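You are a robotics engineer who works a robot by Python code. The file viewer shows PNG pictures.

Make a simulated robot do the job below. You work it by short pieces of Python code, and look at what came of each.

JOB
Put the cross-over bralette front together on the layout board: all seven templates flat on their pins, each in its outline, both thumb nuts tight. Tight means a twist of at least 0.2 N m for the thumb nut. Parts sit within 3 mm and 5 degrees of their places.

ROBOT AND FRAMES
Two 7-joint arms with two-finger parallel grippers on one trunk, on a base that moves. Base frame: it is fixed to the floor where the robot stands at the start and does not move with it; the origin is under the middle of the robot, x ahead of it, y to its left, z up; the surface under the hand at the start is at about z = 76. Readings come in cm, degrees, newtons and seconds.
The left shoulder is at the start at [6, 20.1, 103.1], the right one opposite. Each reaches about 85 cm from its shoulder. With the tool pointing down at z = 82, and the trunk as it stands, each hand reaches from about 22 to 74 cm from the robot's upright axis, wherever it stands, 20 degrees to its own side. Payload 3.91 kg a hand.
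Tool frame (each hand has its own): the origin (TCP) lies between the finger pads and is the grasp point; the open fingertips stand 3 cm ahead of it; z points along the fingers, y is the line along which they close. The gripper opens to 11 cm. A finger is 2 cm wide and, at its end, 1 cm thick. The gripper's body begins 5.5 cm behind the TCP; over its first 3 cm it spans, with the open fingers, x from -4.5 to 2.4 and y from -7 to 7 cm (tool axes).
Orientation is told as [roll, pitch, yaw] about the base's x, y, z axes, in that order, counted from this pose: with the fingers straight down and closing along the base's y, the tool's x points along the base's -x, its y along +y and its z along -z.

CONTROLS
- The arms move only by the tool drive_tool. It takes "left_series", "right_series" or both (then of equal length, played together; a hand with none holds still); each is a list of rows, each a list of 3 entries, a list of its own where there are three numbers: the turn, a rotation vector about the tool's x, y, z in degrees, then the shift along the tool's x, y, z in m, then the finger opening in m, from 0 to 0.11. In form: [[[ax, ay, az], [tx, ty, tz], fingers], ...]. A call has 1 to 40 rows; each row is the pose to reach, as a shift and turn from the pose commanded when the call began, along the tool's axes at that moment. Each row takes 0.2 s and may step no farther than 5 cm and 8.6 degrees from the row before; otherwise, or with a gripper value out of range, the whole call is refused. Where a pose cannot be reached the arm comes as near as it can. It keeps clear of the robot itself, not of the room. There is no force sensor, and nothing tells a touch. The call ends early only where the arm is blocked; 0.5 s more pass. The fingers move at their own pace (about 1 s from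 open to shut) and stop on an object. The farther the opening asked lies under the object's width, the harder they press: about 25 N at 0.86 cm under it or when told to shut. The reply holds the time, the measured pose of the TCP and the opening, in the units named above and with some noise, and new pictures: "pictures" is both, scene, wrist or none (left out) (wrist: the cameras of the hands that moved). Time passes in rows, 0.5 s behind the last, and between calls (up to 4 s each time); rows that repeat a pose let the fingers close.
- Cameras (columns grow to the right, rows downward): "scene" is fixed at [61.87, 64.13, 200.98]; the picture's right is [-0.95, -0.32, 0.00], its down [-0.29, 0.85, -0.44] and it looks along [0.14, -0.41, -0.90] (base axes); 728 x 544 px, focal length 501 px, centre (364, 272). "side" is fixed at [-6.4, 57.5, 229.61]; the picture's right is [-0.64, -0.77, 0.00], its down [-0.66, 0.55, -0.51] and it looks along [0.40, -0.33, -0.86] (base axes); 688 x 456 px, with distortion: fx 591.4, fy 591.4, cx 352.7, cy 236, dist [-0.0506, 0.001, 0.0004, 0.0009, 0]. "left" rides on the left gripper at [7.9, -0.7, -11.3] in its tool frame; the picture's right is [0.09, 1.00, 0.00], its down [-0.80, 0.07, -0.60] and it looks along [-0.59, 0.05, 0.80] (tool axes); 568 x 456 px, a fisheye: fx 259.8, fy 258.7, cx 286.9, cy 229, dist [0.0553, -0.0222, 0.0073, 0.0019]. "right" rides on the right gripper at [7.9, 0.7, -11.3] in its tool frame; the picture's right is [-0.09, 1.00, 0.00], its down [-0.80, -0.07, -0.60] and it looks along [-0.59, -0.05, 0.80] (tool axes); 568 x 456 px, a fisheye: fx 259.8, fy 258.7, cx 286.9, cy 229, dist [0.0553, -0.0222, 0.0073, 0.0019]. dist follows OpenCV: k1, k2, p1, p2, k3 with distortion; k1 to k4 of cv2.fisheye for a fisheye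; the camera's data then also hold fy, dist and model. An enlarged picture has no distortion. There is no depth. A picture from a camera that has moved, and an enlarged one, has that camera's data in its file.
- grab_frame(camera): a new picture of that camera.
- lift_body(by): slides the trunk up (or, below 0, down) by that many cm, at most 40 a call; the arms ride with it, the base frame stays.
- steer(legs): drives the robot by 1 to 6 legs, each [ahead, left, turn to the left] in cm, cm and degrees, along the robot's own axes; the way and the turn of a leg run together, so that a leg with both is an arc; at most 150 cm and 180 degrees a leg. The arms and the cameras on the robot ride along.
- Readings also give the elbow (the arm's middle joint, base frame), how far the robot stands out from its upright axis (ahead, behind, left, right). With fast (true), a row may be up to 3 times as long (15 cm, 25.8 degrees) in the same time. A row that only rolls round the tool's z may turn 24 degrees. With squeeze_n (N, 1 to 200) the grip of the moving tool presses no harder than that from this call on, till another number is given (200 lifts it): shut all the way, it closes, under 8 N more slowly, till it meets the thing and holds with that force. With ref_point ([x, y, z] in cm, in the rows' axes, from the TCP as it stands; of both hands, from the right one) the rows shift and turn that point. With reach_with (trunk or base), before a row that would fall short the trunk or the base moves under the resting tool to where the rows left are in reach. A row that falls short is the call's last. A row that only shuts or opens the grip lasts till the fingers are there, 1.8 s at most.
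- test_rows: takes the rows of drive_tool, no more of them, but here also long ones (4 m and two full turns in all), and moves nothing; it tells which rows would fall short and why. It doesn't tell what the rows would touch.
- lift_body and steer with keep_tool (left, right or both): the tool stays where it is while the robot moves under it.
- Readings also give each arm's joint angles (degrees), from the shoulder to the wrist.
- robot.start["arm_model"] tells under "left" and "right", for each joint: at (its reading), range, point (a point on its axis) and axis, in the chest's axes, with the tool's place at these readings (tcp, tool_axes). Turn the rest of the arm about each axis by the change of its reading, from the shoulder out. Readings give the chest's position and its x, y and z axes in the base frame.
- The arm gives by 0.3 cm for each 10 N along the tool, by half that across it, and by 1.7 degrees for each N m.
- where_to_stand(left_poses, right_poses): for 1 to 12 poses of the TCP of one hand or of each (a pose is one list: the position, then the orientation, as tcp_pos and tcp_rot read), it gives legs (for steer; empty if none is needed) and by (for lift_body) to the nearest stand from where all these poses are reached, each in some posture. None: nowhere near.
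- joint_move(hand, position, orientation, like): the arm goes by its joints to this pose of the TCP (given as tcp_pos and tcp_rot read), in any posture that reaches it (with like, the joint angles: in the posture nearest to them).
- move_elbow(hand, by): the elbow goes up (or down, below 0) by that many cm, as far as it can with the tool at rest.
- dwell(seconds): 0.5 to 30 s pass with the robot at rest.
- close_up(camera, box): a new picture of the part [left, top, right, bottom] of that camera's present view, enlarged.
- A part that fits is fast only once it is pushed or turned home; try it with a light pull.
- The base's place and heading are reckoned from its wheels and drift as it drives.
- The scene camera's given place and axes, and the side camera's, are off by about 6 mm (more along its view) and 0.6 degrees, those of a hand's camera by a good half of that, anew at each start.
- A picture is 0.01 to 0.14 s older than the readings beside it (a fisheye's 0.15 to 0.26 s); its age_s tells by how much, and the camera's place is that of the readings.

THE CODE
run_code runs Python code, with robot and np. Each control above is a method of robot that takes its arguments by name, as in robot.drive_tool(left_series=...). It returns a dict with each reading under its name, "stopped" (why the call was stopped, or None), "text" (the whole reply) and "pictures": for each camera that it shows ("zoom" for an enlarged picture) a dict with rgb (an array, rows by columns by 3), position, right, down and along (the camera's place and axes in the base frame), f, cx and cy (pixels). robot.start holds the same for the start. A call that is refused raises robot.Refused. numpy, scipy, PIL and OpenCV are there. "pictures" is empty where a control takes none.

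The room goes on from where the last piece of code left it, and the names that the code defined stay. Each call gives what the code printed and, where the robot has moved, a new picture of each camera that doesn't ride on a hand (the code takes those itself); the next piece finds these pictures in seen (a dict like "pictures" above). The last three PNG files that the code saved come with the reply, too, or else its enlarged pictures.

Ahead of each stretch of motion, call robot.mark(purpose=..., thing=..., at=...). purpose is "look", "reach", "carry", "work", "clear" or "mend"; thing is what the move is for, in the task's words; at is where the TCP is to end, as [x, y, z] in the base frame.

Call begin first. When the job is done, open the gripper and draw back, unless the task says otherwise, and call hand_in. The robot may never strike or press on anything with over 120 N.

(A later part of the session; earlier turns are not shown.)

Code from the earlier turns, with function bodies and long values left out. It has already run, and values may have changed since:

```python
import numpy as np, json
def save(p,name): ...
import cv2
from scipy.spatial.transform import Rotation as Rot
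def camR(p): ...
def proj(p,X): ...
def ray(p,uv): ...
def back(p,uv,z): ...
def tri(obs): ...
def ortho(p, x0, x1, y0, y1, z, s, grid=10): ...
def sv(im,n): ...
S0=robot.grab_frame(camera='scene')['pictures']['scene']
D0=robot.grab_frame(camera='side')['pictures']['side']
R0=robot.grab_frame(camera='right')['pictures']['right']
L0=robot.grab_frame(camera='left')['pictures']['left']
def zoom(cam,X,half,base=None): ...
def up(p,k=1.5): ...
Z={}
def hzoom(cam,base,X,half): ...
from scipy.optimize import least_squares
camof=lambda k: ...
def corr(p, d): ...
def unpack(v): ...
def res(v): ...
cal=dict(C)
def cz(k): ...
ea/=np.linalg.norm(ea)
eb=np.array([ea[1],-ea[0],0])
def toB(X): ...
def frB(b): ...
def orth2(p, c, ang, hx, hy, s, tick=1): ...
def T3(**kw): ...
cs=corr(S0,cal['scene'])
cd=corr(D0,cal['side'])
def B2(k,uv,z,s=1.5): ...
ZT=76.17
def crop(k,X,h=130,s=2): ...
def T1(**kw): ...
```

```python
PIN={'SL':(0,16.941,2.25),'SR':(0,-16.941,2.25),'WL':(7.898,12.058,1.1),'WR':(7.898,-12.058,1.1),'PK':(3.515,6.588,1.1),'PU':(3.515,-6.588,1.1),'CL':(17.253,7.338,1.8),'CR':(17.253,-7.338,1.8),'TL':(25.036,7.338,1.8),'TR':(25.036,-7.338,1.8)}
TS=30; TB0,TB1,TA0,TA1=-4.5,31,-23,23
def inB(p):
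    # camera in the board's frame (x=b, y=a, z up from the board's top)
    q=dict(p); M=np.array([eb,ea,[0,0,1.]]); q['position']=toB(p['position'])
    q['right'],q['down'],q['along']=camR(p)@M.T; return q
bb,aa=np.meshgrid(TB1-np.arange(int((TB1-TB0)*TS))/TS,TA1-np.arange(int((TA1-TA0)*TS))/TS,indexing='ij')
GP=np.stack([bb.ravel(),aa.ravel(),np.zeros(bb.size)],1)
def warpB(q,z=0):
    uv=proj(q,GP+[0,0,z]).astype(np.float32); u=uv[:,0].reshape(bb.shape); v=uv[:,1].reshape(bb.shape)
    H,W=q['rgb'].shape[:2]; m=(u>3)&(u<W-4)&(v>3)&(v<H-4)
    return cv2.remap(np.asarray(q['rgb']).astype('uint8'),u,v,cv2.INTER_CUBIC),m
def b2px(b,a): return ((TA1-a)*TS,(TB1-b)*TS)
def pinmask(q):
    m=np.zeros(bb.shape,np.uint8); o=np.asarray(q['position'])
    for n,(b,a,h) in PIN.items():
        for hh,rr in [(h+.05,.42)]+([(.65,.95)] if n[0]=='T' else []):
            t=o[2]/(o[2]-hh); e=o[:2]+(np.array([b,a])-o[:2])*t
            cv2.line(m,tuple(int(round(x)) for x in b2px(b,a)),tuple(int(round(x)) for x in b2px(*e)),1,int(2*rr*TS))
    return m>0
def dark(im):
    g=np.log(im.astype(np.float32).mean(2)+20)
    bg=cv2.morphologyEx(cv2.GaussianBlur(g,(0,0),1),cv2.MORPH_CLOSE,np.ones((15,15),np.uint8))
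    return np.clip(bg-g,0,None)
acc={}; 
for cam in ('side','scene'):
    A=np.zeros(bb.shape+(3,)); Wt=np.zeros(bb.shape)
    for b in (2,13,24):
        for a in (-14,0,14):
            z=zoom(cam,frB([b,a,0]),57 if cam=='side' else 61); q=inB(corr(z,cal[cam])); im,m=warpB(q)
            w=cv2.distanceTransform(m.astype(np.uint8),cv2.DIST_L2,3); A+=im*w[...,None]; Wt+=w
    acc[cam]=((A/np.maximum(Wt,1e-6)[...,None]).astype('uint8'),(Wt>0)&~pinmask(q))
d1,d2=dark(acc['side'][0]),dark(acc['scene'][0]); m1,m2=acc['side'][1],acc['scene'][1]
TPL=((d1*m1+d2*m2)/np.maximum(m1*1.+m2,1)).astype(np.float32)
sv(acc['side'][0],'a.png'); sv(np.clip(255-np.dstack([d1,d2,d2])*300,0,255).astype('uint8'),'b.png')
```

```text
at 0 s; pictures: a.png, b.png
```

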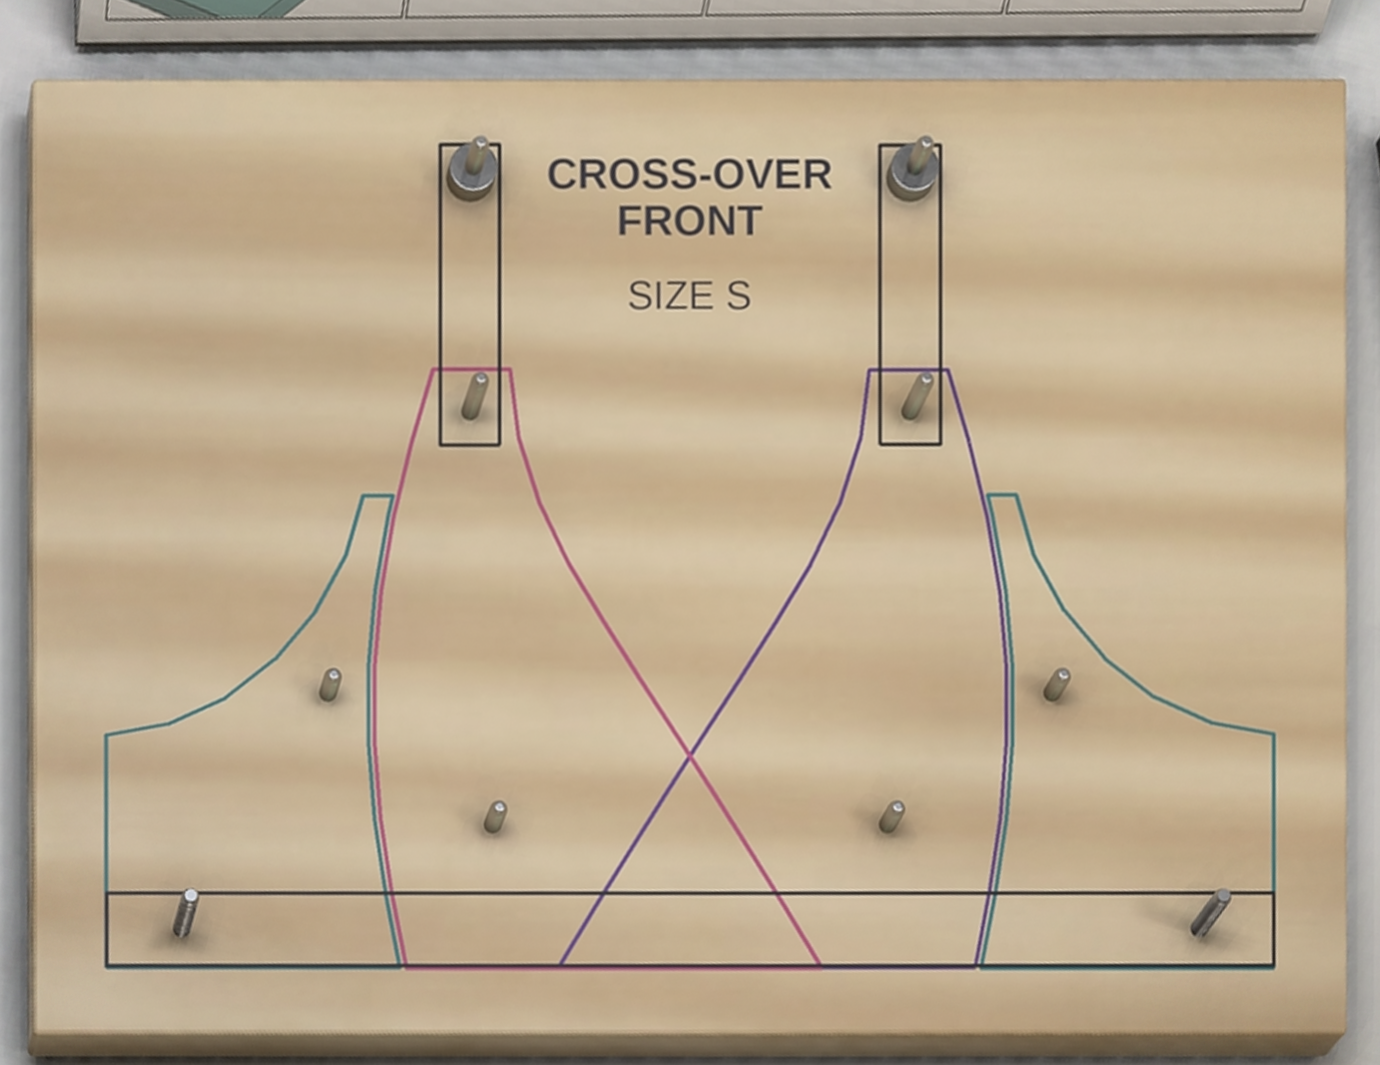

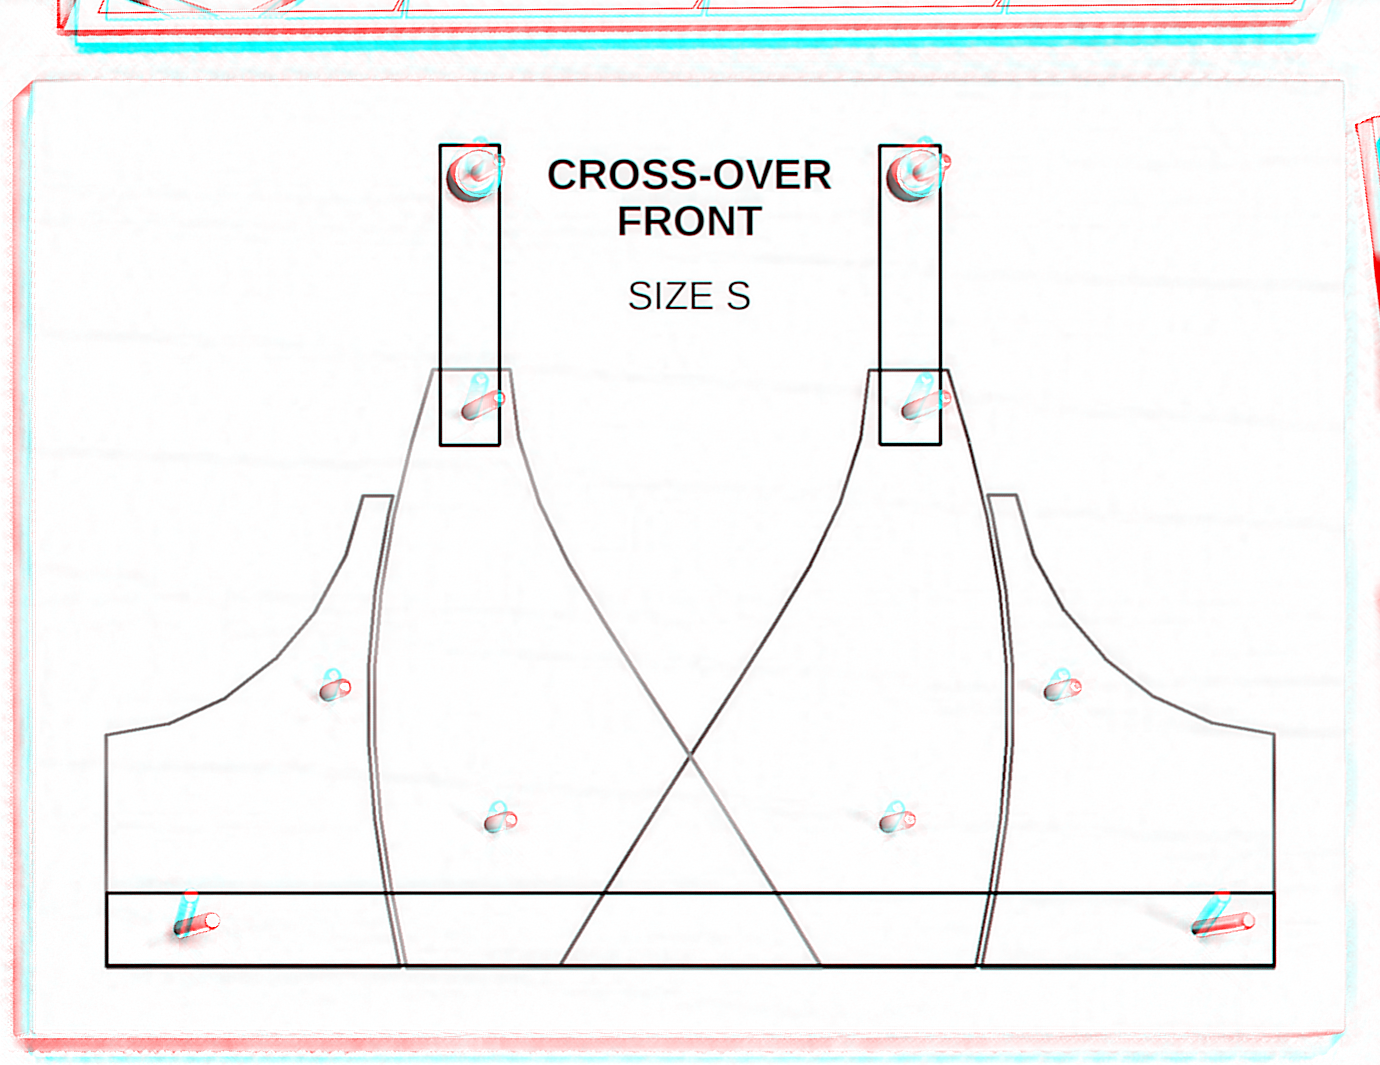

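```python
from scipy.spatial.transform import Slerp
from scipy.interpolate import PchipInterpolator
# ---------- board locating
pm=np.zeros(bb.shape,np.uint8)
for cam,base in (('side',D0),('scene',S0)): pm|=pinmask(inB(corr(base,cal[cam]))).astype(np.uint8)
inside=(bb>-2.5)&(bb<27.3)&(np.abs(aa)<21)
TPLs=cv2.GaussianBlur(TPL,(0,0),1.2)
HP=18; PATCH=[]
ys,xs=np.nonzero((TPLs>0.2)&inside&(cv2.dilate(pm,np.ones((2*HP+1,2*HP+1),np.uint8))==0))
taken=np.zeros(bb.shape,bool)
for i in np.argsort(-TPLs[ys,xs]):
    y,x=ys[i],xs[i]
    if taken[y,x]: continue
    taken[max(0,y-24):y+25,max(0,x-24):x+25]=True
    t=TPLs[y-HP:y+HP+1,x-HP:x+HP+1]; gy,gx=np.gradient(t); S=np.array([[np.sum(gx*gx),np.sum(gx*gy)],[np.sum(gx*gy),np.sum(gy*gy)]])
    w,V=np.linalg.eigh(S); PATCH.append((y,x,t,V,w[0]/w[1]))
print(len(PATCH))
def match(q,srch,blur=1.2,thr=0.85):
    im,m=warpB(q); d=cv2.GaussianBlur(dark(im),(0,0),blur); out=[]
    sat=cv2.GaussianBlur(im,(0,0),2).astype(float); wood=((sat[...,0]>sat[...,2]*1.08)&(sat[...,0]>70)&(sat[...,1]>sat[...,2]*1.02)).astype(np.float32)
    for y,x,t,V,an in PATCH:
        h=HP+srch
        if y-h<0 or x-h<0 or y+h>=d.shape[0] or x+h>=d.shape[1] or not m[y-h:y+h+1,x-h:x+h+1].all(): continue
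        if wood[y-HP:y+HP+1,x-HP:x+HP+1].mean()<0.6: continue
        c=cv2.matchTemplate(d[y-h:y+h+1,x-h:x+h+1],t,cv2.TM_CCOEFF_NORMED)
        if an<0.25:
            n=V[:,1]; ss=np.arange(-srch+1,srch-0.99,1.0)
            pr=cv2.remap(c,(srch+ss*n[0]).astype(np.float32)[None],(srch+ss*n[1]).astype(np.float32)[None],cv2.INTER_CUBIC)[0]
            k=int(pr.argmax())
            if k in(0,len(pr)-1) or pr[k]<thr: continue
            o=(ss[k]+0.5*(pr[k-1]-pr[k+1])/(pr[k-1]-2*pr[k]+pr[k+1]))*n; dirs=[n]
        else:
            ky,kx=np.unravel_index(c.argmax(),c.shape)
            if ky in(0,2*srch) or kx in(0,2*srch) or c[ky,kx]<thr: continue
            f=lambda a,b,cc:0.5*(a-cc)/(a-2*b+cc)
            o=np.array([kx-srch+f(*c[ky,kx-1:kx+2]),ky-srch+f(*c[ky-1:ky+2,kx])]); dirs=[V[:,0],V[:,1]]
        Xm=np.array([TB1-y/TS,TA1-x/TS,0]); Xs=Xm+[-o[1]/TS,-o[0]/TS,0]
        v=(Xs-q['position'])@camR(q).T; v/=np.linalg.norm(v)
        for n in dirs: out.append((Xm,v,np.array([-n[1],-n[0],0])))
    return out
def locate(qs,srchs=(14,6,4),extra=None,sig=(0.5,0.5),verbose=True):
    # qs: pictures from one camera pose, in the board's frame. returns correction d
    d=np.zeros(6)
    for sr in srchs:
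        M=[]
        for q in qs: M+=match(corr(q,d),sr)
        if len(M)<6: print('few',len(M)); return d,M
        Xm=np.array([m[0] for m in M]); Vv=np.array([m[1] for m in M]); N=np.array([m[2] for m in M])
        def rs(dd):
            c=corr(qs[0],dd); w=Vv@camR(c); X=c['position']-w*(c['position'][2]/w[:,2])[:,None]
            r=np.sum((X-Xm)*N,1)/0.012
            if extra is not None: r=np.r_[r,extra(dd)]
            return np.r_[r,dd[:3]/sig[0],dd[3:]/sig[1]]
        s=least_squares(rs,d,loss='cauchy' if sr<10 else 'soft_l1'); d=s.x
    r=s.fun[:len(M)]*0.012; cov=np.linalg.inv(s.jac.T@s.jac)
    if verbose: print('locate n',len(M),'inl',int((abs(r)<0.03).sum()),'mad',round(float(np.median(abs(r))),4),'d',d,'sd',np.sqrt(np.diag(cov)))
    return d,M
d,M=locate([inB(Z[k]) for k in ('r1','r2','r3','r_board')]); print(cal['right'])
# ---------- motion
RZ0=np.diag([-1.,1,-1])
def Rrpy(r): return Rot.from_euler('xyz',r,degrees=True).as_matrix()@RZ0
def rpy(R): return Rot.from_matrix(R@RZ0).as_euler('xyz',degrees=True)
def Ryaw(y,pitch=0): return Rrpy([0,pitch,y])
last=dict(robot.start); LOG=[]
cmd={h:[np.array(last[h+'_tcp_pos'],float),Rrpy(last[h+'_tcp_rot']),0.11] for h in('left','right')}
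def plan(h,wps,v=3.6,w=7.0,n=None,hold=0,blend=0.35):
    # wps: (pos,R,opening in m); a smooth path through rounded corners
    P=[cmd[h][0]]+[np.array(x[0],float) for x in wps]; Rs=[cmd[h][1]]+[x[1] for x in wps]; G=[cmd[h][2]]+[x[2] for x in wps]
    seg=[max(np.linalg.norm(P[i+1]-P[i])/v,np.degrees(Rot.from_matrix(Rs[i].T@Rs[i+1]).magnitude())/w,0.3) for i in range(len(wps))]
    T=np.r_[0,np.cumsum(seg)]; L=T[-1]; N=600; s=np.linspace(0,L,N)
    Pp=np.stack([np.interp(s,T,[p[k] for p in P]) for k in range(3)],1); Q=Slerp(T,Rot.from_matrix(Rs))(s).as_quat()
    for i in range(1,N):
        if Q[i]@Q[i-1]<0: Q[i]*=-1
    Y=np.c_[Pp,Q]; k=int(min(blend*min(seg)*2,1.2)/L*N)
    if len(wps)>1 and k>1:
        Yp=np.r_[2*Y[0]-Y[k:0:-1],Y,2*Y[-1]-Y[-2:-k-2:-1]]; ker=np.hanning(2*k+1); ker/=ker.sum()
        Y=np.stack([np.convolve(Yp[:,j],ker,'valid') for j in range(7)],1)
    if n is None: n=int(np.ceil(L+min(2.,L*0.8)))
    ra=min(0.5,2.0/n) if n>2 else 0.5; t=np.arange(1,n+1)/n; vm=1/(1-ra)
    u=np.where(t<ra,vm*t*t/(2*ra),np.where(t>1-ra,1-vm*(1-t)**2/(2*ra),vm*(t-ra/2)))
    out=[]
    for x in u*L:
        y=np.array([np.interp(x,s,Y[:,j]) for j in range(7)]); out.append((y[:3],Rot.from_quat(y[3:]).as_matrix(),float(np.interp(x,T,G))))
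    out[-1]=(P[-1],Rs[-1],G[-1])
    return out+[out[-1]]*hold
def rows(h,path):
    p0,R0_,_=cmd[h]
    return [[np.degrees(Rot.from_matrix(R0_.T@R).as_rotvec()).tolist(),(R0_.T@(p-p0)/100).tolist(),float(np.clip(g,0,.11))] for p,R,g in path]
def show(r,hs=('left','right')):
    print('t',r['time'],'stopped',r['stopped'],'chest',r['chest position'],'base',r['robot x, y, heading'])
    for h in hs: print(h,'tcp',r[h+'_tcp_pos'],r[h+'_tcp_rot'],'open',r[h+'_opening'],'| cmd',cmd[h][0],rpy(cmd[h][1]),'| J',r[h+'_joint angles'],'elbow',r[h+'_elbow'])
def run(left=None,right=None,**kw):
    global last
    ps={h:p for h,p in(('left',left),('right',right)) if p is not None}; n=max(len(p) for p in ps.values())
    ps={h:p+[p[-1]]*(n-len(p)) for h,p in ps.items()}
    r=robot.drive_tool(**{h+'_series':rows(h,p) for h,p in ps.items()},**kw); last=r
    for h,p in ps.items(): cmd[h]=[p[-1][0].copy(),p[-1][1].copy(),p[-1][2]]
    LOG.append(({h:[x.copy() if hasattr(x,'copy') else x for x in cmd[h]] for h in cmd},{k:v for k,v in r.items() if k!='pictures'}))
    show(r,list(ps))
    if r['stopped']: print(r['text'])
    return r
def test(left=None,right=None):
    ps={h:p for h,p in(('left',left),('right',right)) if p is not None}; n=max(len(p) for p in ps.values())
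    print(n,robot.test_rows(**{h+'_series':rows(h,p+[p[-1]]*(n-len(p))) for h,p in ps.items()})['text'])
kn=np.array([34.49,-35.03,0])
pa=plan('right',[(kn+[0,0,90],Ryaw(-60),.05),(kn+[0,0,84.5],Ryaw(-68),.04)])
for p,R,g in pa: print(p,rpy(R).round(1),round(g,3))
test(right=pa+[(np.array([42,-30,86.]),Ryaw(-74),0.),(np.array([33.2,-70,92.]),Ryaw(-68),0.),(np.array([33.2,-76.6,86.]),Ryaw(-68),0.),(np.array([33.2,-76.6,80.]),Ryaw(-68),0.),(np.array([44,-45,92.]),Ryaw(-30),0.),(np.array([54.6,3.9,82.]),Ryaw(22),0.)])
```

```text
223
locate n 363 inl 318 mad 0.0116 d [-0.08   0.057  0.121 -0.195  0.128  0.256] sd [0.009 0.023 0.011 0.027 0.014 0.008]
[-0.063  0.065  0.08  -0.092  0.05   0.299]
[ 38.636 -31.41  102.954] [-0.   0.2 -1.6] 0.108
[ 38.294 -31.708 101.884] [-0.   0.2 -6.4] 0.104
[ 37.837 -32.107 100.459] [ -0.    0.2 -12.9] 0.097
[ 37.381 -32.505  99.033] [ -0.    0.1 -19.3] 0.091
[ 36.925 -32.904  97.607] [ -0.    0.1 -25.7] 0.084
[ 36.468 -33.302  96.182] [ -0.    0.1 -32.1] 0.078
[ 36.012 -33.701  94.756] [ -0.    0.1 -38.6] 0.071
[ 35.556 -34.099  93.33 ] [ -0.   0. -45.] 0.065
[ 35.1   -34.498  91.905] [ -0.    0.  -51.4] 0.059
[ 34.667 -34.876  90.383] [ -0.    0.  -57.8] 0.052
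[ 34.493 -35.027  87.791] [ -0.    0.  -63.2] 0.046
[ 34.49  -35.03   85.326] [  0.    0.  -66.8] 0.042
[ 34.49 -35.03  84.5 ] [  0.   0. -68.] 0.04
19 every row is in reach
at 0 s; pictures: scene, side
```

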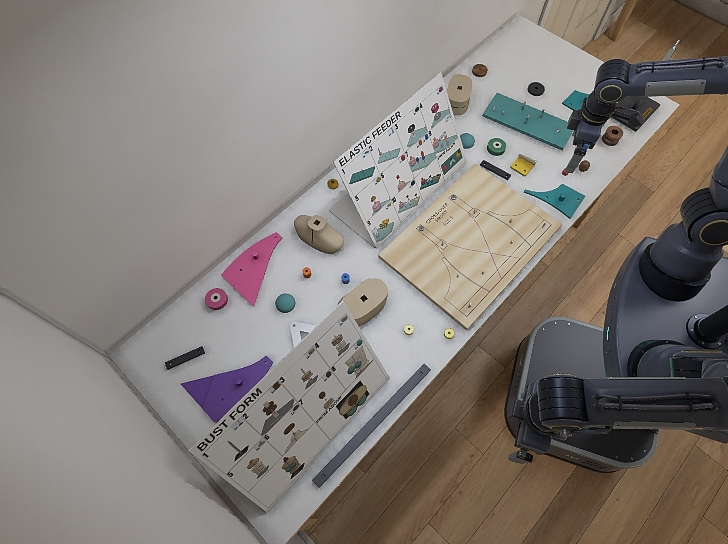

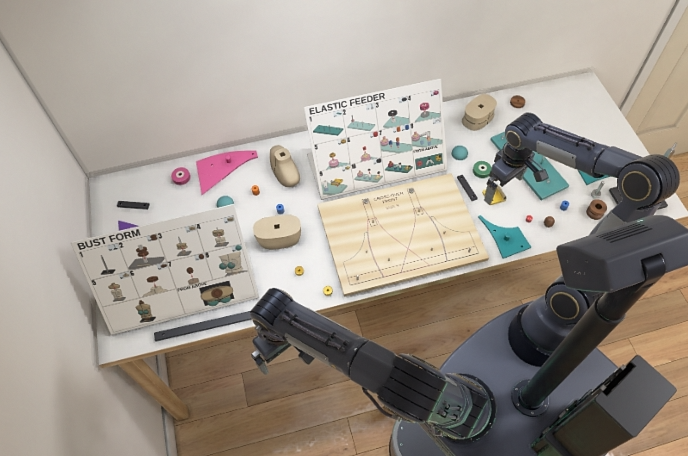

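```python
def hp(p): q=dict(p); q['cx']=p['cx']-.5; q['cy']=p['cy']-.5; return q
d,M=locate([inB(hp(Z[k])) for k in ('r1','r2','r3','r_board')])
robot.mark(purpose='reach',thing='right side wing template',at=[34.5,-35.0,80.1])
pa=plan('right',[(kn+[0,0,90],Ryaw(-60),.05),(kn+[0,0,83.5],Ryaw(-68),.04)])
r=run(right=pa,pictures='wrist')
H1=r['pictures']['right']; print({k:v for k,v in H1.items() if k!='rgb'}); sv(up(H1),'a.png')
```

```text
locate n 363 inl 340 mad 0.0052 d [-0.135  0.037  0.143 -0.147  0.142  0.274] sd [0.008 0.018 0.009 0.021 0.012 0.007]
t 3.9 stopped None chest [0.23, 0.01, 103.09] base [-0.23, -0.19, -0.0]
right tcp [34.64, -35.19, 83.59] [0.0, 0.1, -68.1] open 4.0 | cmd [ 34.49 -35.03  83.5 ] [  0.   0. -68.] | J [6.1, 24.3, -23.5, 120.8, -17.5, 28.5, 56.0] elbow [19.68, -32.19, 131.62]
{'position': array([ 32.36, -27.82,  94.91]), 'right': array([ 0.957,  0.29 , -0.001]), 'down': array([ 0.234, -0.77 ,  0.594]), 'along': array([ 0.171, -0.569, -0.805]), 'f': 259.8, 'cx': 286.9, 'cy': 229.0, 'fy': 258.7, 'dist': array([ 0.055, -0.022,  0.007,  0.002]), 'model': 'fisheye', 'age_s': 0.243}
at 4 s; pictures: scene, side, a.png
```

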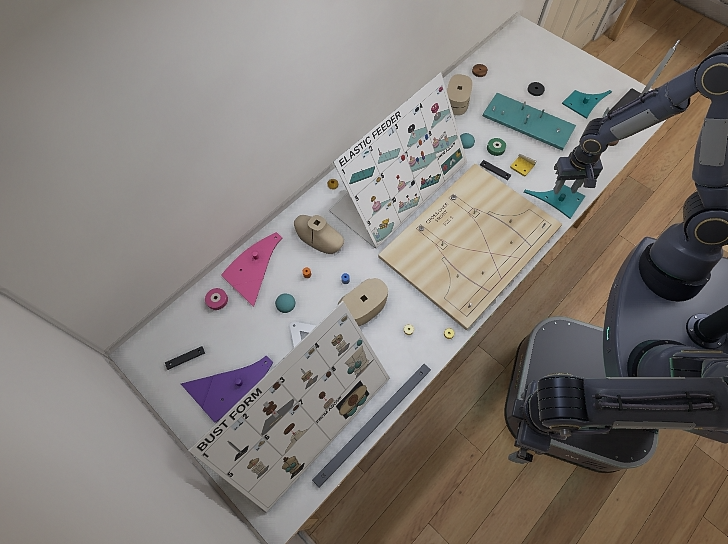

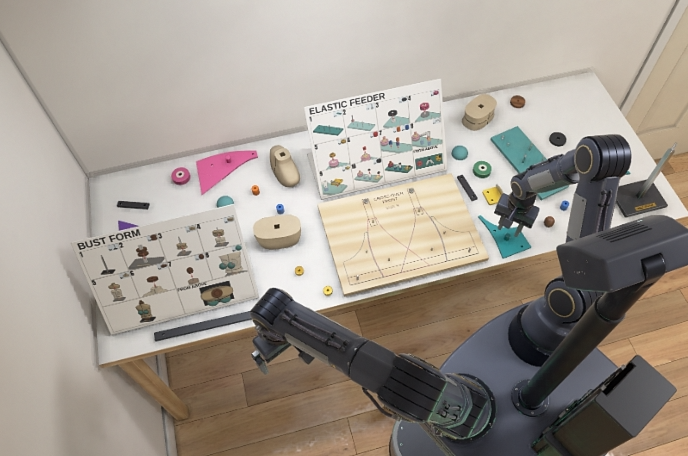

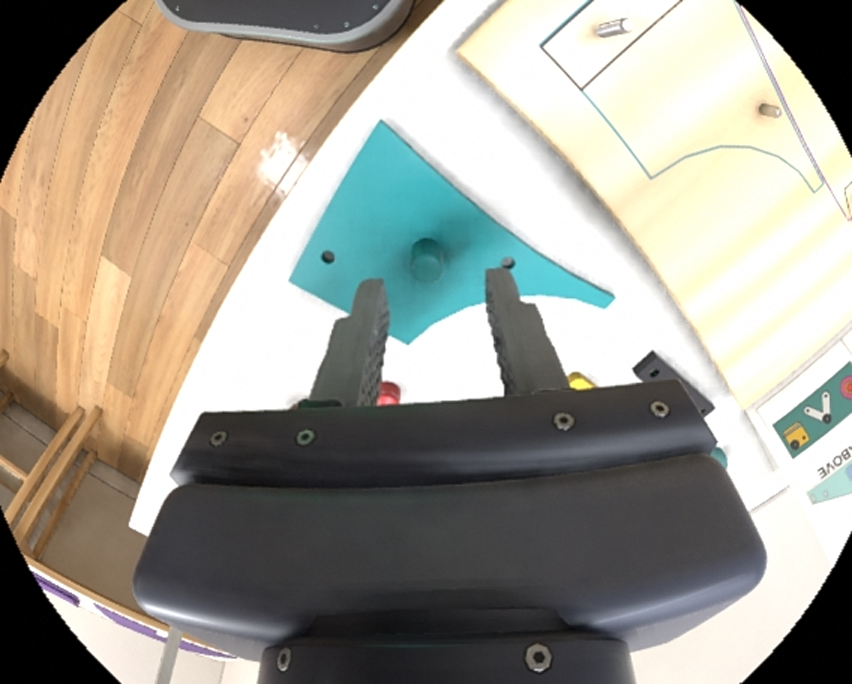

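```python
Z['f1_s']=zoom('scene',[34.5,-35,79],61);Z['f1_d']=zoom('side',[34.5,-35,79],57)
def hz(cam,u,v,half):
    u=float(np.clip(u,half,568-half)); v=float(np.clip(v,half,456-half))
    return hp(robot.close_up(camera=cam,box=[u-half,v-half,u+half,v+half])['pictures']['zoom'])
g1=hz('right',290,190,75); g2=hz('right',420,60,58); g3=hz('right',500,100,50)
H1=hp(robot.grab_frame(camera='right')['pictures']['right'])
print(H1['position'],g1['position'],g1['f'],g1['cx'],g1['cy'])
d,M=locate([inB(x) for x in (H1,g2,g3)]); dH1=d
def c2(k,X,h=90,s=4): return crop(k,X,h,s)
i1,f1=c2('f1_s',[34.5,-35,80]); i2,f2=c2('f1_d',[34.5,-35,80])
sv(np.hstack([i1,i2]),'a.png'); sv(up(g1,2),'b.png')
```

```text
[ 32.36 -27.82  94.91] [ 32.36 -27.82  94.91] 905.1 271.0 435.4
locate n 84 inl 84 mad 0.0011 d [ 0.154 -0.155 -0.108 -0.081  0.083  0.176] sd [0.009 0.016 0.024 0.069 0.03  0.031]
at 4 s; pictures: a.png, b.png
```

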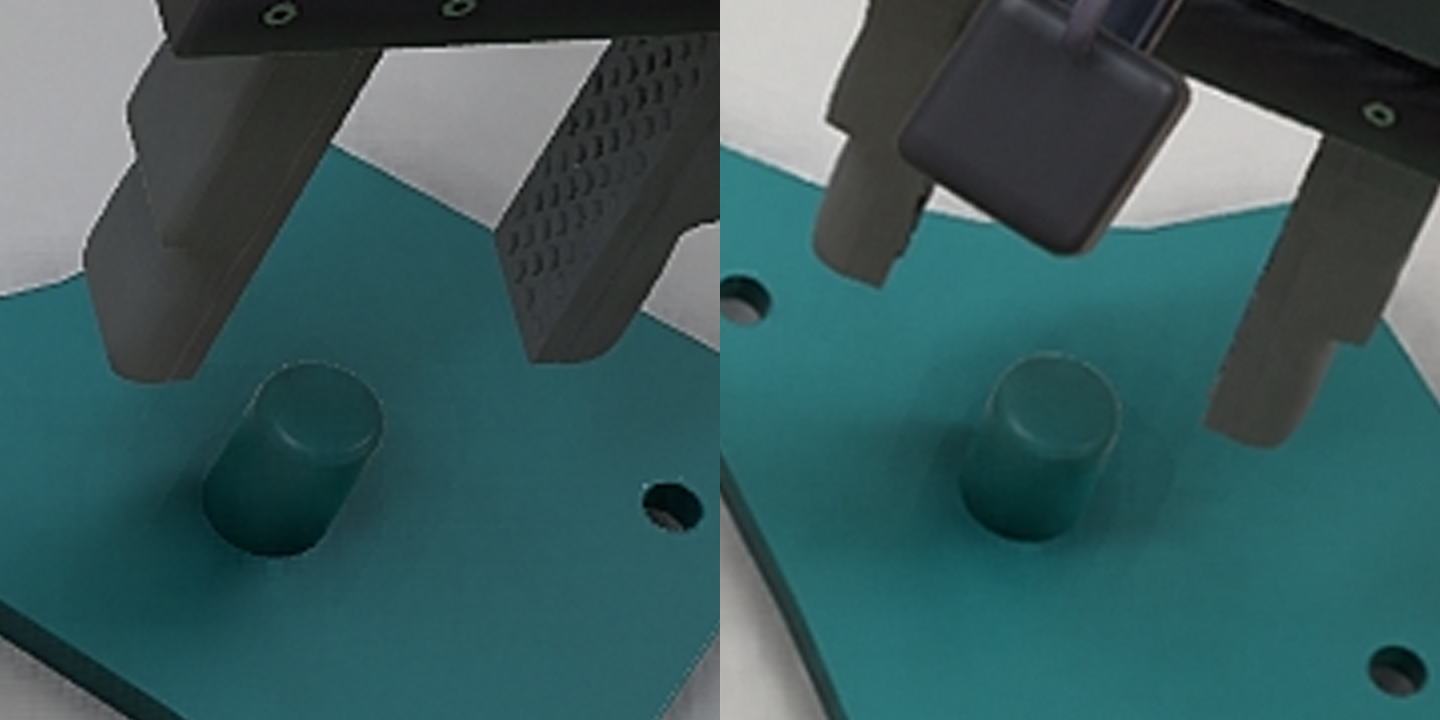

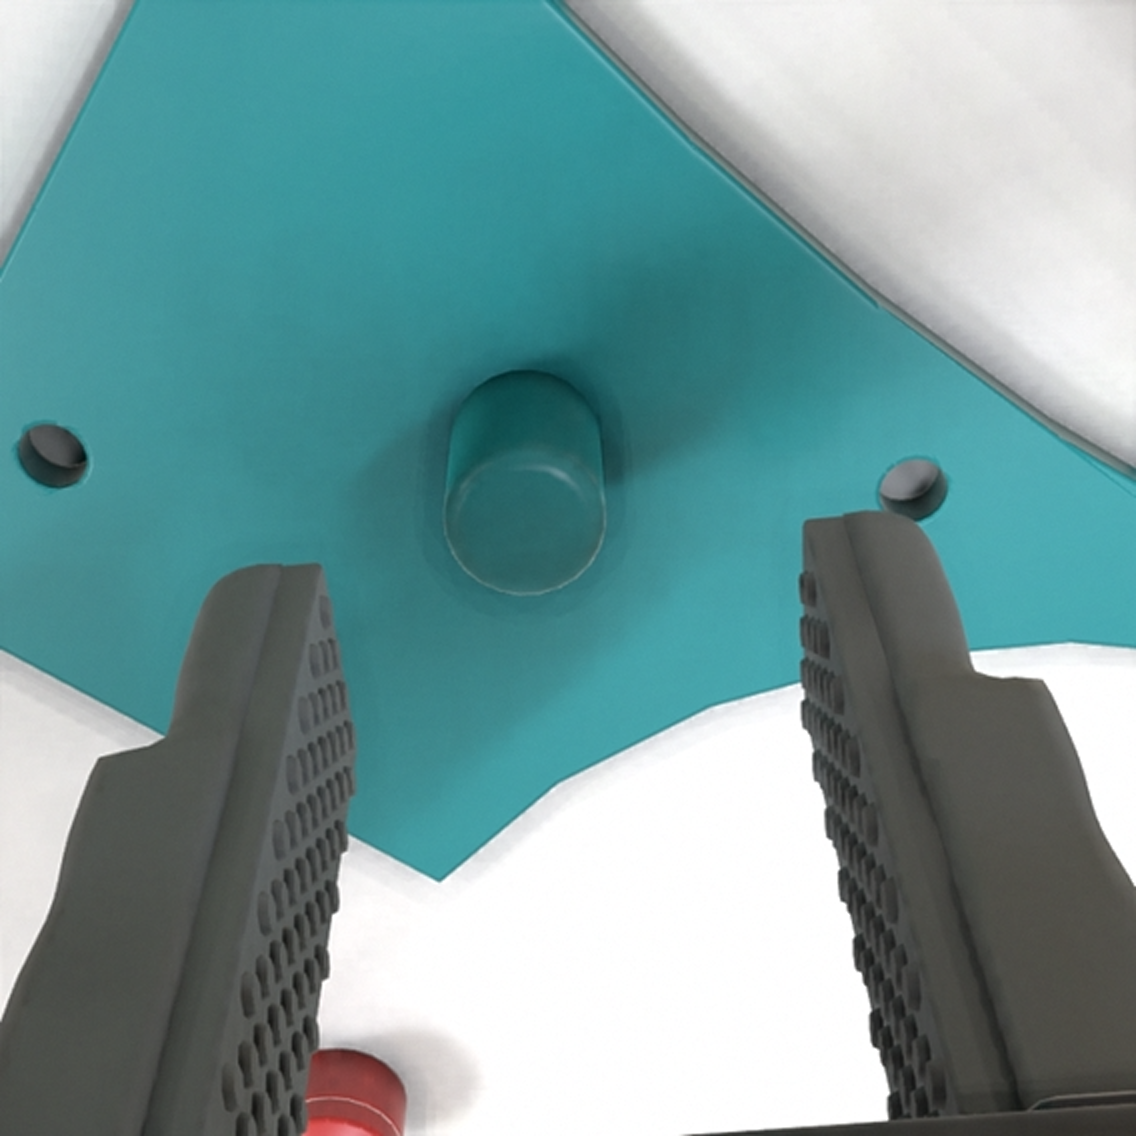

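```python
def px(uv,s): return (np.array(uv,float)+.5)/s-.5
gq=corr(g1,dH1)
A,e=tri([(cz('f1_s'),f1(191,378)),(cz('f1_d'),f2(161,288)),(gq,px((806,521),2))]);print(A,e)
B,e=tri([(cz('f1_s'),f1(531,362)),(cz('f1_d'),f2(484,424)),(gq,px((320,564),2))]);print(B,e)
Cc=back(cz('f1_s'),f1(495,232),B[2])[0];print(Cc,np.linalg.norm(Cc-B),np.linalg.norm(A-B))
K,e=tri([(cz('f1_s'),f1(319,412)),(cz('f1_d'),f2(335,408)),(gq,px((525,523),2))]);print('knob',K,e)
Rt=cmd['right'][1]; mid=(A+B)/2; w=np.linalg.norm(Cc-B)
tip=mid-Rt[:,0]*w/2; print('tip centre',tip,'cmd',cmd['right'][0],'cam',gq['position'],'cam in tool',Rt.T@(gq['position']-(tip+[0,0,3])))
print('holes',back(gq,px((52,455),2),76.77),back(gq,px((913,488),2),76.77))
print('hS',tri([(cz('f1_s'),f1(672,507)),(cz('f1_d'),f2(677,671)),(gq,px((52,455),2))]))
```

```text
[ 36.571 -33.415  80.782] [0.01021849063007468, 0.0072384552196782855, 0.0029989188422728796]
[ 32.698 -35.008  80.768] [0.009732578474629277, 0.008027293042403558, 0.009552887846016175]
[ 33.416 -36.807  80.768] 1.9368098678622616 4.187327470324053
knob [ 34.566 -35.053  78.745] [0.02611475657261205, 0.026619376530018092, 0.013678655618828632]
tip centre [ 34.997 -35.109  80.775] cmd [ 34.49 -35.03  83.5 ] cam [ 32.453 -27.594  94.905] cam in tool [  7.921   0.456 -11.13 ]
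holes [[ 29.764 -36.659  76.77 ]] [[ 38.7   -34.372  76.77 ]]
hS (array([ 29.757, -36.643,  76.809]), [0.011018007353848589, 0.007593802728493723, 0.012559873300251214])
at 4 s; pictures: none, as the robot has not moved
```

```python
TIPC={'right':camR(gq)@(tip-gq['position'])}; ROTC={'right':np.array([-0.11,0.11,0.22])}
print(TIPC)
p=cmd['right'][0]+np.array([34.53-tip[0],-35.04-tip[1],77.07-tip[2]])
pa=plan('right',[(p+[0,0,2],Ryaw(-68),.036),(p,Ryaw(-68),.03)],v=1.5)
pa+=[(p,Ryaw(-68),0.0)]
r=run(right=pa,pictures='wrist')
H2=hp(robot.grab_frame(camera='right')['pictures']['right']); g1=hz('right',290,180,100); g2=hz('right',440,60,58)
d,M=locate([inB(x) for x in (H2,g2)]); gq=corr(g1,d); print('tip',gq['position']+TIPC['right']@camR(gq))
sv(up(H2),'a.png'); sv(up(g1,2),'b.png')
```

```text
{'right': array([ 0.244, -2.035, 16.075])}
t 5.6 stopped None chest [0.23, 0.01, 103.09] base [-0.23, -0.19, -0.0]
right tcp [34.15, -34.99, 79.88] [0.0, 0.2, -68.1] open 1.47 | cmd [ 34.023 -34.961  79.795] [  0.   0. -68.] | J [9.0, 30.5, -23.0, 121.5, -16.8, 21.3, 55.2] elbow [23.09, -32.75, 129.59]
locate n 47 inl 47 mad 0.0011 d [ 0.095 -0.209 -0.119 -0.168  0.008  0.214] sd [0.011 0.021 0.026 0.075 0.051 0.054]
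tip [ 34.482 -35.003  77.128]
at 6 s; pictures: scene, side, a.png, b.png
```

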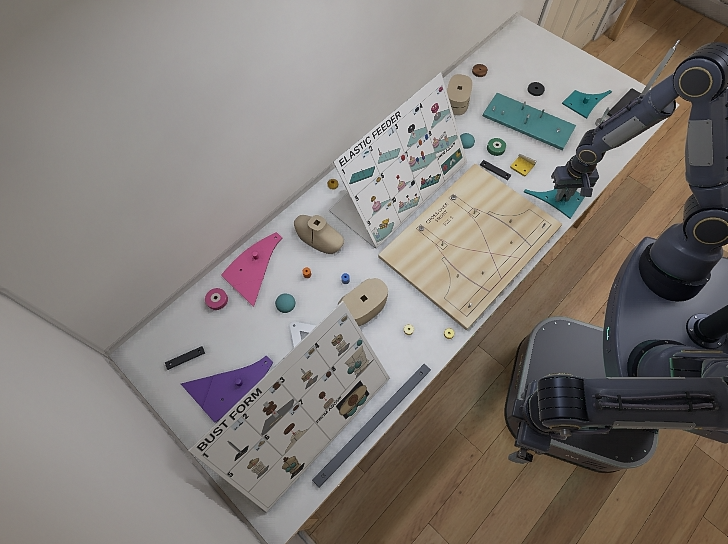

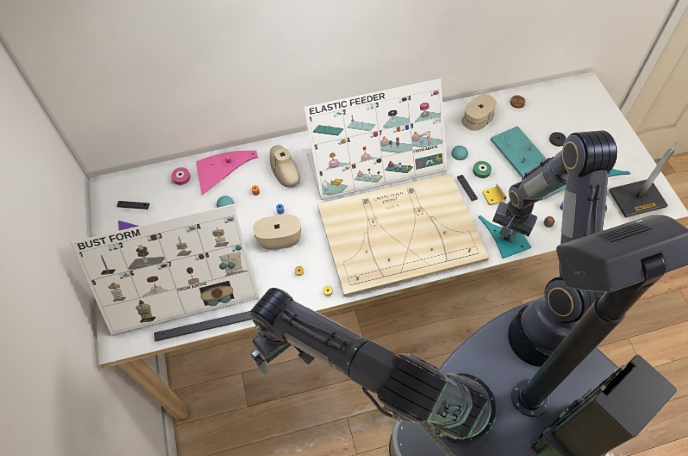

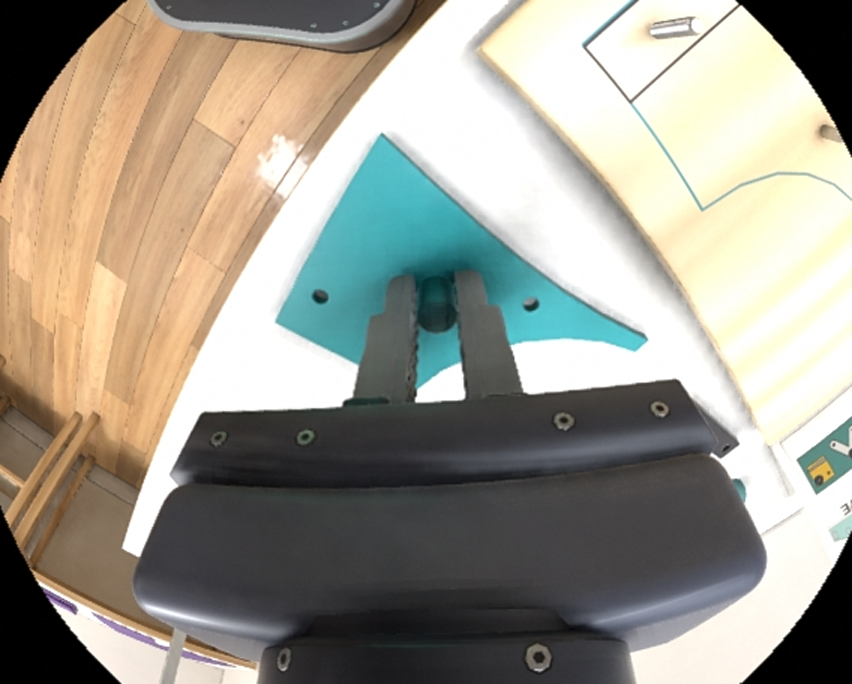

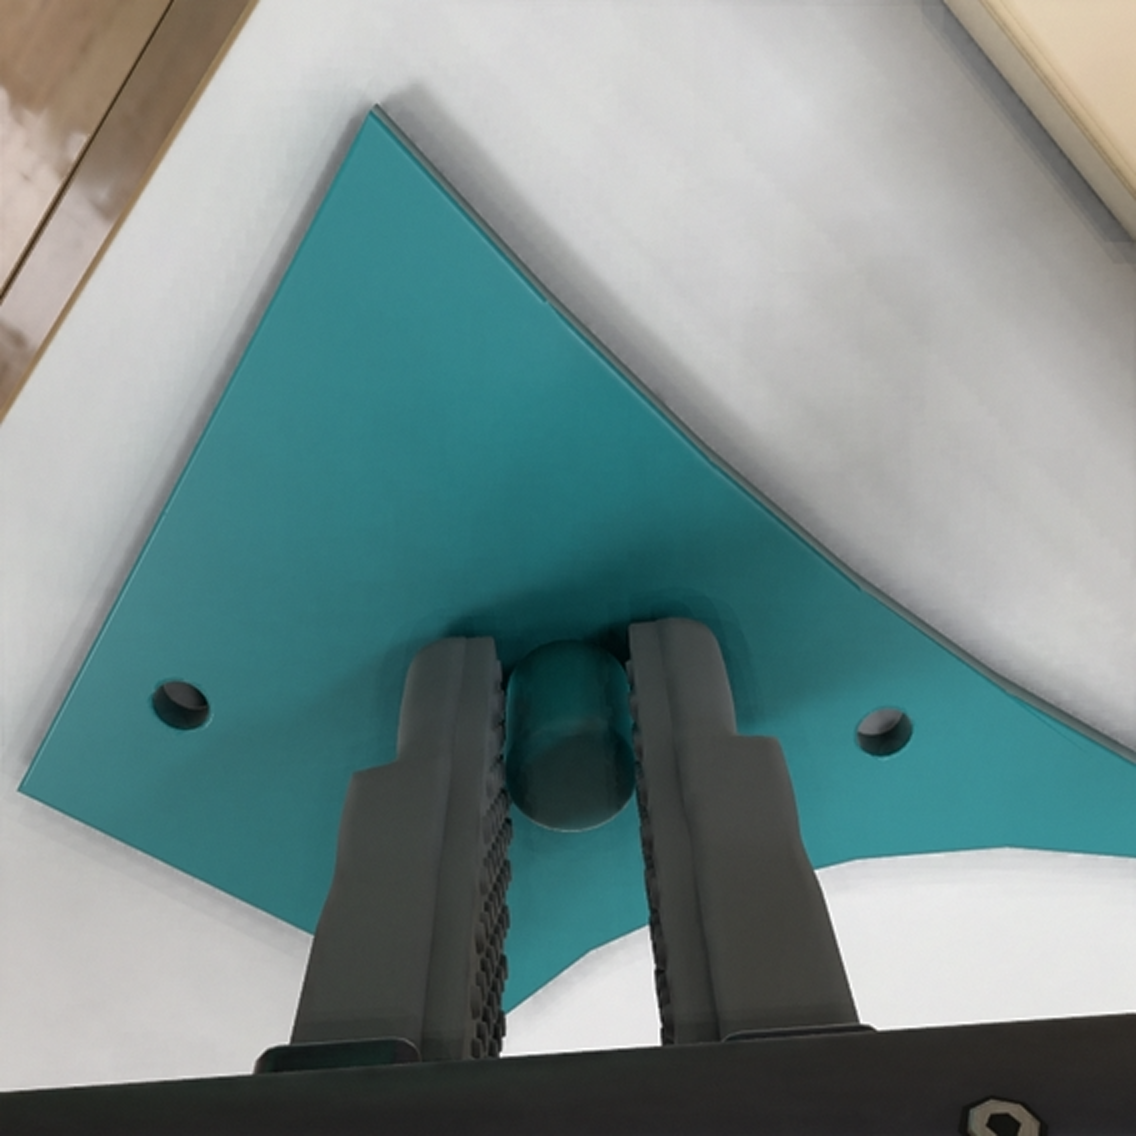

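```python
def holefit(q,X,r0=0.37,S=150,hw=0.9,rr=(0.6,1.35),gain=1):
    # q: camera in an upright frame; X: rough rim centre
    X=np.array(X,float)
    for it in range(3):
        im,f=orth2(q,X,0,hw,hw,S); g=cv2.GaussianBlur(np.log(im.astype(np.float32)+15),(0,0),1.5); c=hw*S
        th=np.linspace(0,2*np.pi,90,endpoint=False); lo,hi=(0.3,2.0) if it==0 else rr
        rad=np.arange(lo*r0*S,min(hi*r0*S,c-2),0.5)
        pr=cv2.remap(g,(c+np.outer(np.cos(th),rad)).astype(np.float32),(c+np.outer(np.sin(th),rad)).astype(np.float32),cv2.INTER_LINEAR)
        gr=np.linalg.norm(np.gradient(pr,axis=1),axis=2)
        if it==0:
            G=np.sqrt(sum(cv2.Sobel(g[...,k],cv2.CV_32F,1,0)**2+cv2.Sobel(g[...,k],cv2.CV_32F,0,1)**2 for k in range(3)))
            G=np.minimum(G,np.percentile(G,93)); k=np.zeros((2*int(r0*S)+9,)*2,np.float32); cv2.circle(k,(k.shape[0]//2,)*2,int(round(r0*S)),1,4)
            sc=cv2.filter2D(G,-1,k,borderType=cv2.BORDER_CONSTANT); y,x=np.unravel_index(sc.argmax(),sc.shape); X=f(x,y); continue
        wgt=np.exp(-0.5*((rad-r0*S)/(0.12*r0*S))**2); k=(gr*wgt).argmax(1); pts=np.stack([rad[k]*np.cos(th),rad[k]*np.sin(th)],1)
        s=least_squares(lambda v:np.linalg.norm(pts-v[:2],axis=1)-v[2],[0,0,r0*S],loss='cauchy',f_scale=1.0); X=f(c+s.x[0],c+s.x[1])
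    vis=np.clip(im.astype(float)*gain,0,255).astype('uint8')
    for t in th[::3]: cv2.circle(vis,(int(round(c+s.x[0]+s.x[2]*np.cos(t))),int(round(c+s.x[1]+s.x[2]*np.sin(t)))),1,(255,255,0),-1)
    return X,s.x[2]/S,vis
def setpose(p,q):
    o=dict(p)
    for k in('position','right','down','along'): o[k]=q[k]
    return o
def holes(h,q,Xs,half=22,**kw):
    # q: full hand picture with its pose in an upright frame
    out=[];vis=[]
    for X in Xs:
        u,v=proj(q,X)[0]; z=setpose(hz(h,u,v,half),q); Y,r,im=holefit(z,X,**kw); out.append(Y); vis.append(im); print('  hole',Y,'r',round(r,3))
    return np.array(out),np.hstack(vis)
def byspan(q,Hs,L):
    o=np.asarray(q['position']); k=L/np.linalg.norm(Hs[0]-Hs[1]); return o+(Hs-o)*k
q=corr(H2,d)
Hs,vis=holes('right',q,[[29.75,-36.64,76.77],[38.7,-34.37,76.77]]); sv(vis,'a.png')
LW=np.hypot(7.898,16.941-12.058); print(np.linalg.norm(Hs[0]-Hs[1]),LW); Hs=byspan(q,Hs,LW); print(Hs)
HOLD={'right':dict(cam=(Hs-q['position'])@camR(q).T,up=camR(q)@[0,0,1.])}
def placepose(h,Hs,tipv,pins,ztop):
    # Hs: holes (rim centres) and tipv: fingertip centre, in a frame parallel to the base frame; returns shift and turn
    Pw=frB(np.array([[PIN[n][0],PIN[n][1],ztop] for n in pins])); a=np.arctan2(*(Pw[1]-Pw[0])[[1,0]])-np.arctan2(*(Hs[1]-Hs[0])[[1,0]])
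    a=(np.degrees(a)+180)%360-180; Rz=Rot.from_euler('z',a,degrees=True).as_matrix()
    return Pw.mean(0)+Rz@(tipv-Hs.mean(0))-tipv,a
tipv=q['position']+TIPC['right']@camR(q)
sh,a=placepose('right',Hs,tipv,('SR','WR'),0.6); print(sh,a)
```

```text
hole [ 29.743 -36.711  76.77 ] r 0.364
  hole [ 38.693 -34.436  76.77 ] r 0.367
9.235148701303151 9.285585226575652
[[ 29.73  -36.762  76.691]
 [ 38.73  -34.474  76.691]]
[ 8.588 13.638  2.025] -6.970287763721757
at 6 s; pictures: a.png
```

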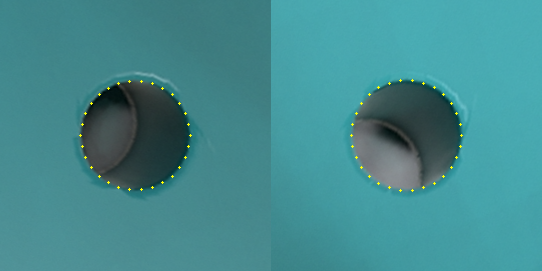

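```python
p0=cmd['right'][0].copy(); pf=p0+sh; Rf=Ryaw(-68+a)
robot.mark(purpose='carry',thing='right side wing template',at=pf.tolist())
pa=plan('right',[(p0+[0,0,6],cmd['right'][1],0),(pf+[0,0,4.3],Rf,0),(pf+[0,0,2.7],Rf,0)],v=2.6)
r=run(right=pa)
def view(h,tiles):
    F=hp(robot.grab_frame(camera=h)['pictures'][h]); return F,[hz(h,*t) for t in tiles]
TILES=[(140,150,62),(225,80,62),(350,80,62),(440,150,62),(290,190,62),(480,230,50),(100,230,50)]
def hover(h,pins,ztop,L,d0=None,tiles=TILES,**kw):
    F,zs=view(h,tiles); Fb=inB(F)
    d,M=locate([Fb]+[setpose(z,Fb) for z in zs]); q=corr(F,d)
    Xs=q['position']+HOLD[h]['cam']@camR(q); Hs,vis=holes(h,q,Xs,**kw)
    print('moved in hand',(Hs-Xs).round(3).tolist(),'span',np.linalg.norm(Hs[0]-Hs[1]),L)
    tipv=q['position']+TIPC[h]@camR(q); sh,a=placepose(h,Hs,tipv,pins,ztop)
    upv=HOLD[h]['up']@camR(q); print('holes in board',toB(Hs),'tilt',np.degrees(upv[:2]),'shift',sh,'turn',a,'tip-cmd',tipv+[0,0,3]-cmd[h][0])
    sv(up(F),'a.png'); sv(vis,'b.png'); return q,Hs,sh,a
q,Hs,sh,a=hover('right',('SR','WR'),0.6,LW)
```

```text
t 8.5 stopped None chest [0.25, 0.05, 103.09] base [-0.23, -0.19, -0.0]
right tcp [42.67, -21.26, 84.65] [0.1, -0.2, -75.0] open 1.48 | cmd [ 42.611 -21.323  84.52 ] [  0.     0.   -74.97] | J [-17.2, 35.6, -22.6, 112.1, -12.9, 34.2, 84.3] elbow [24.79, -24.3, 130.97]
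locate n 121 inl 120 mad 0.002 d [-0.012 -0.366 -0.18  -0.149 -0.094  0.163] sd [0.01  0.018 0.012 0.057 0.026 0.018]
  hole [ 37.898 -22.487  81.32 ] r 0.37
  hole [ 47.106 -21.323  81.343] r 0.369
moved in hand [[-0.001, 0.007, 0.0], [-0.003, -0.006, 0.0]] span 9.28130847510652 9.285585226575652
holes in board [[ -0.24  -16.998   3.204]
 [  7.662 -12.13    3.228]] tilt [-0.202  0.431] shift [ 0.242 -0.039 -2.616] turn 0.09247545209001373 tip-cmd [0.217 0.    0.245]
at 9 s; pictures: scene, side, a.png, b.png
```

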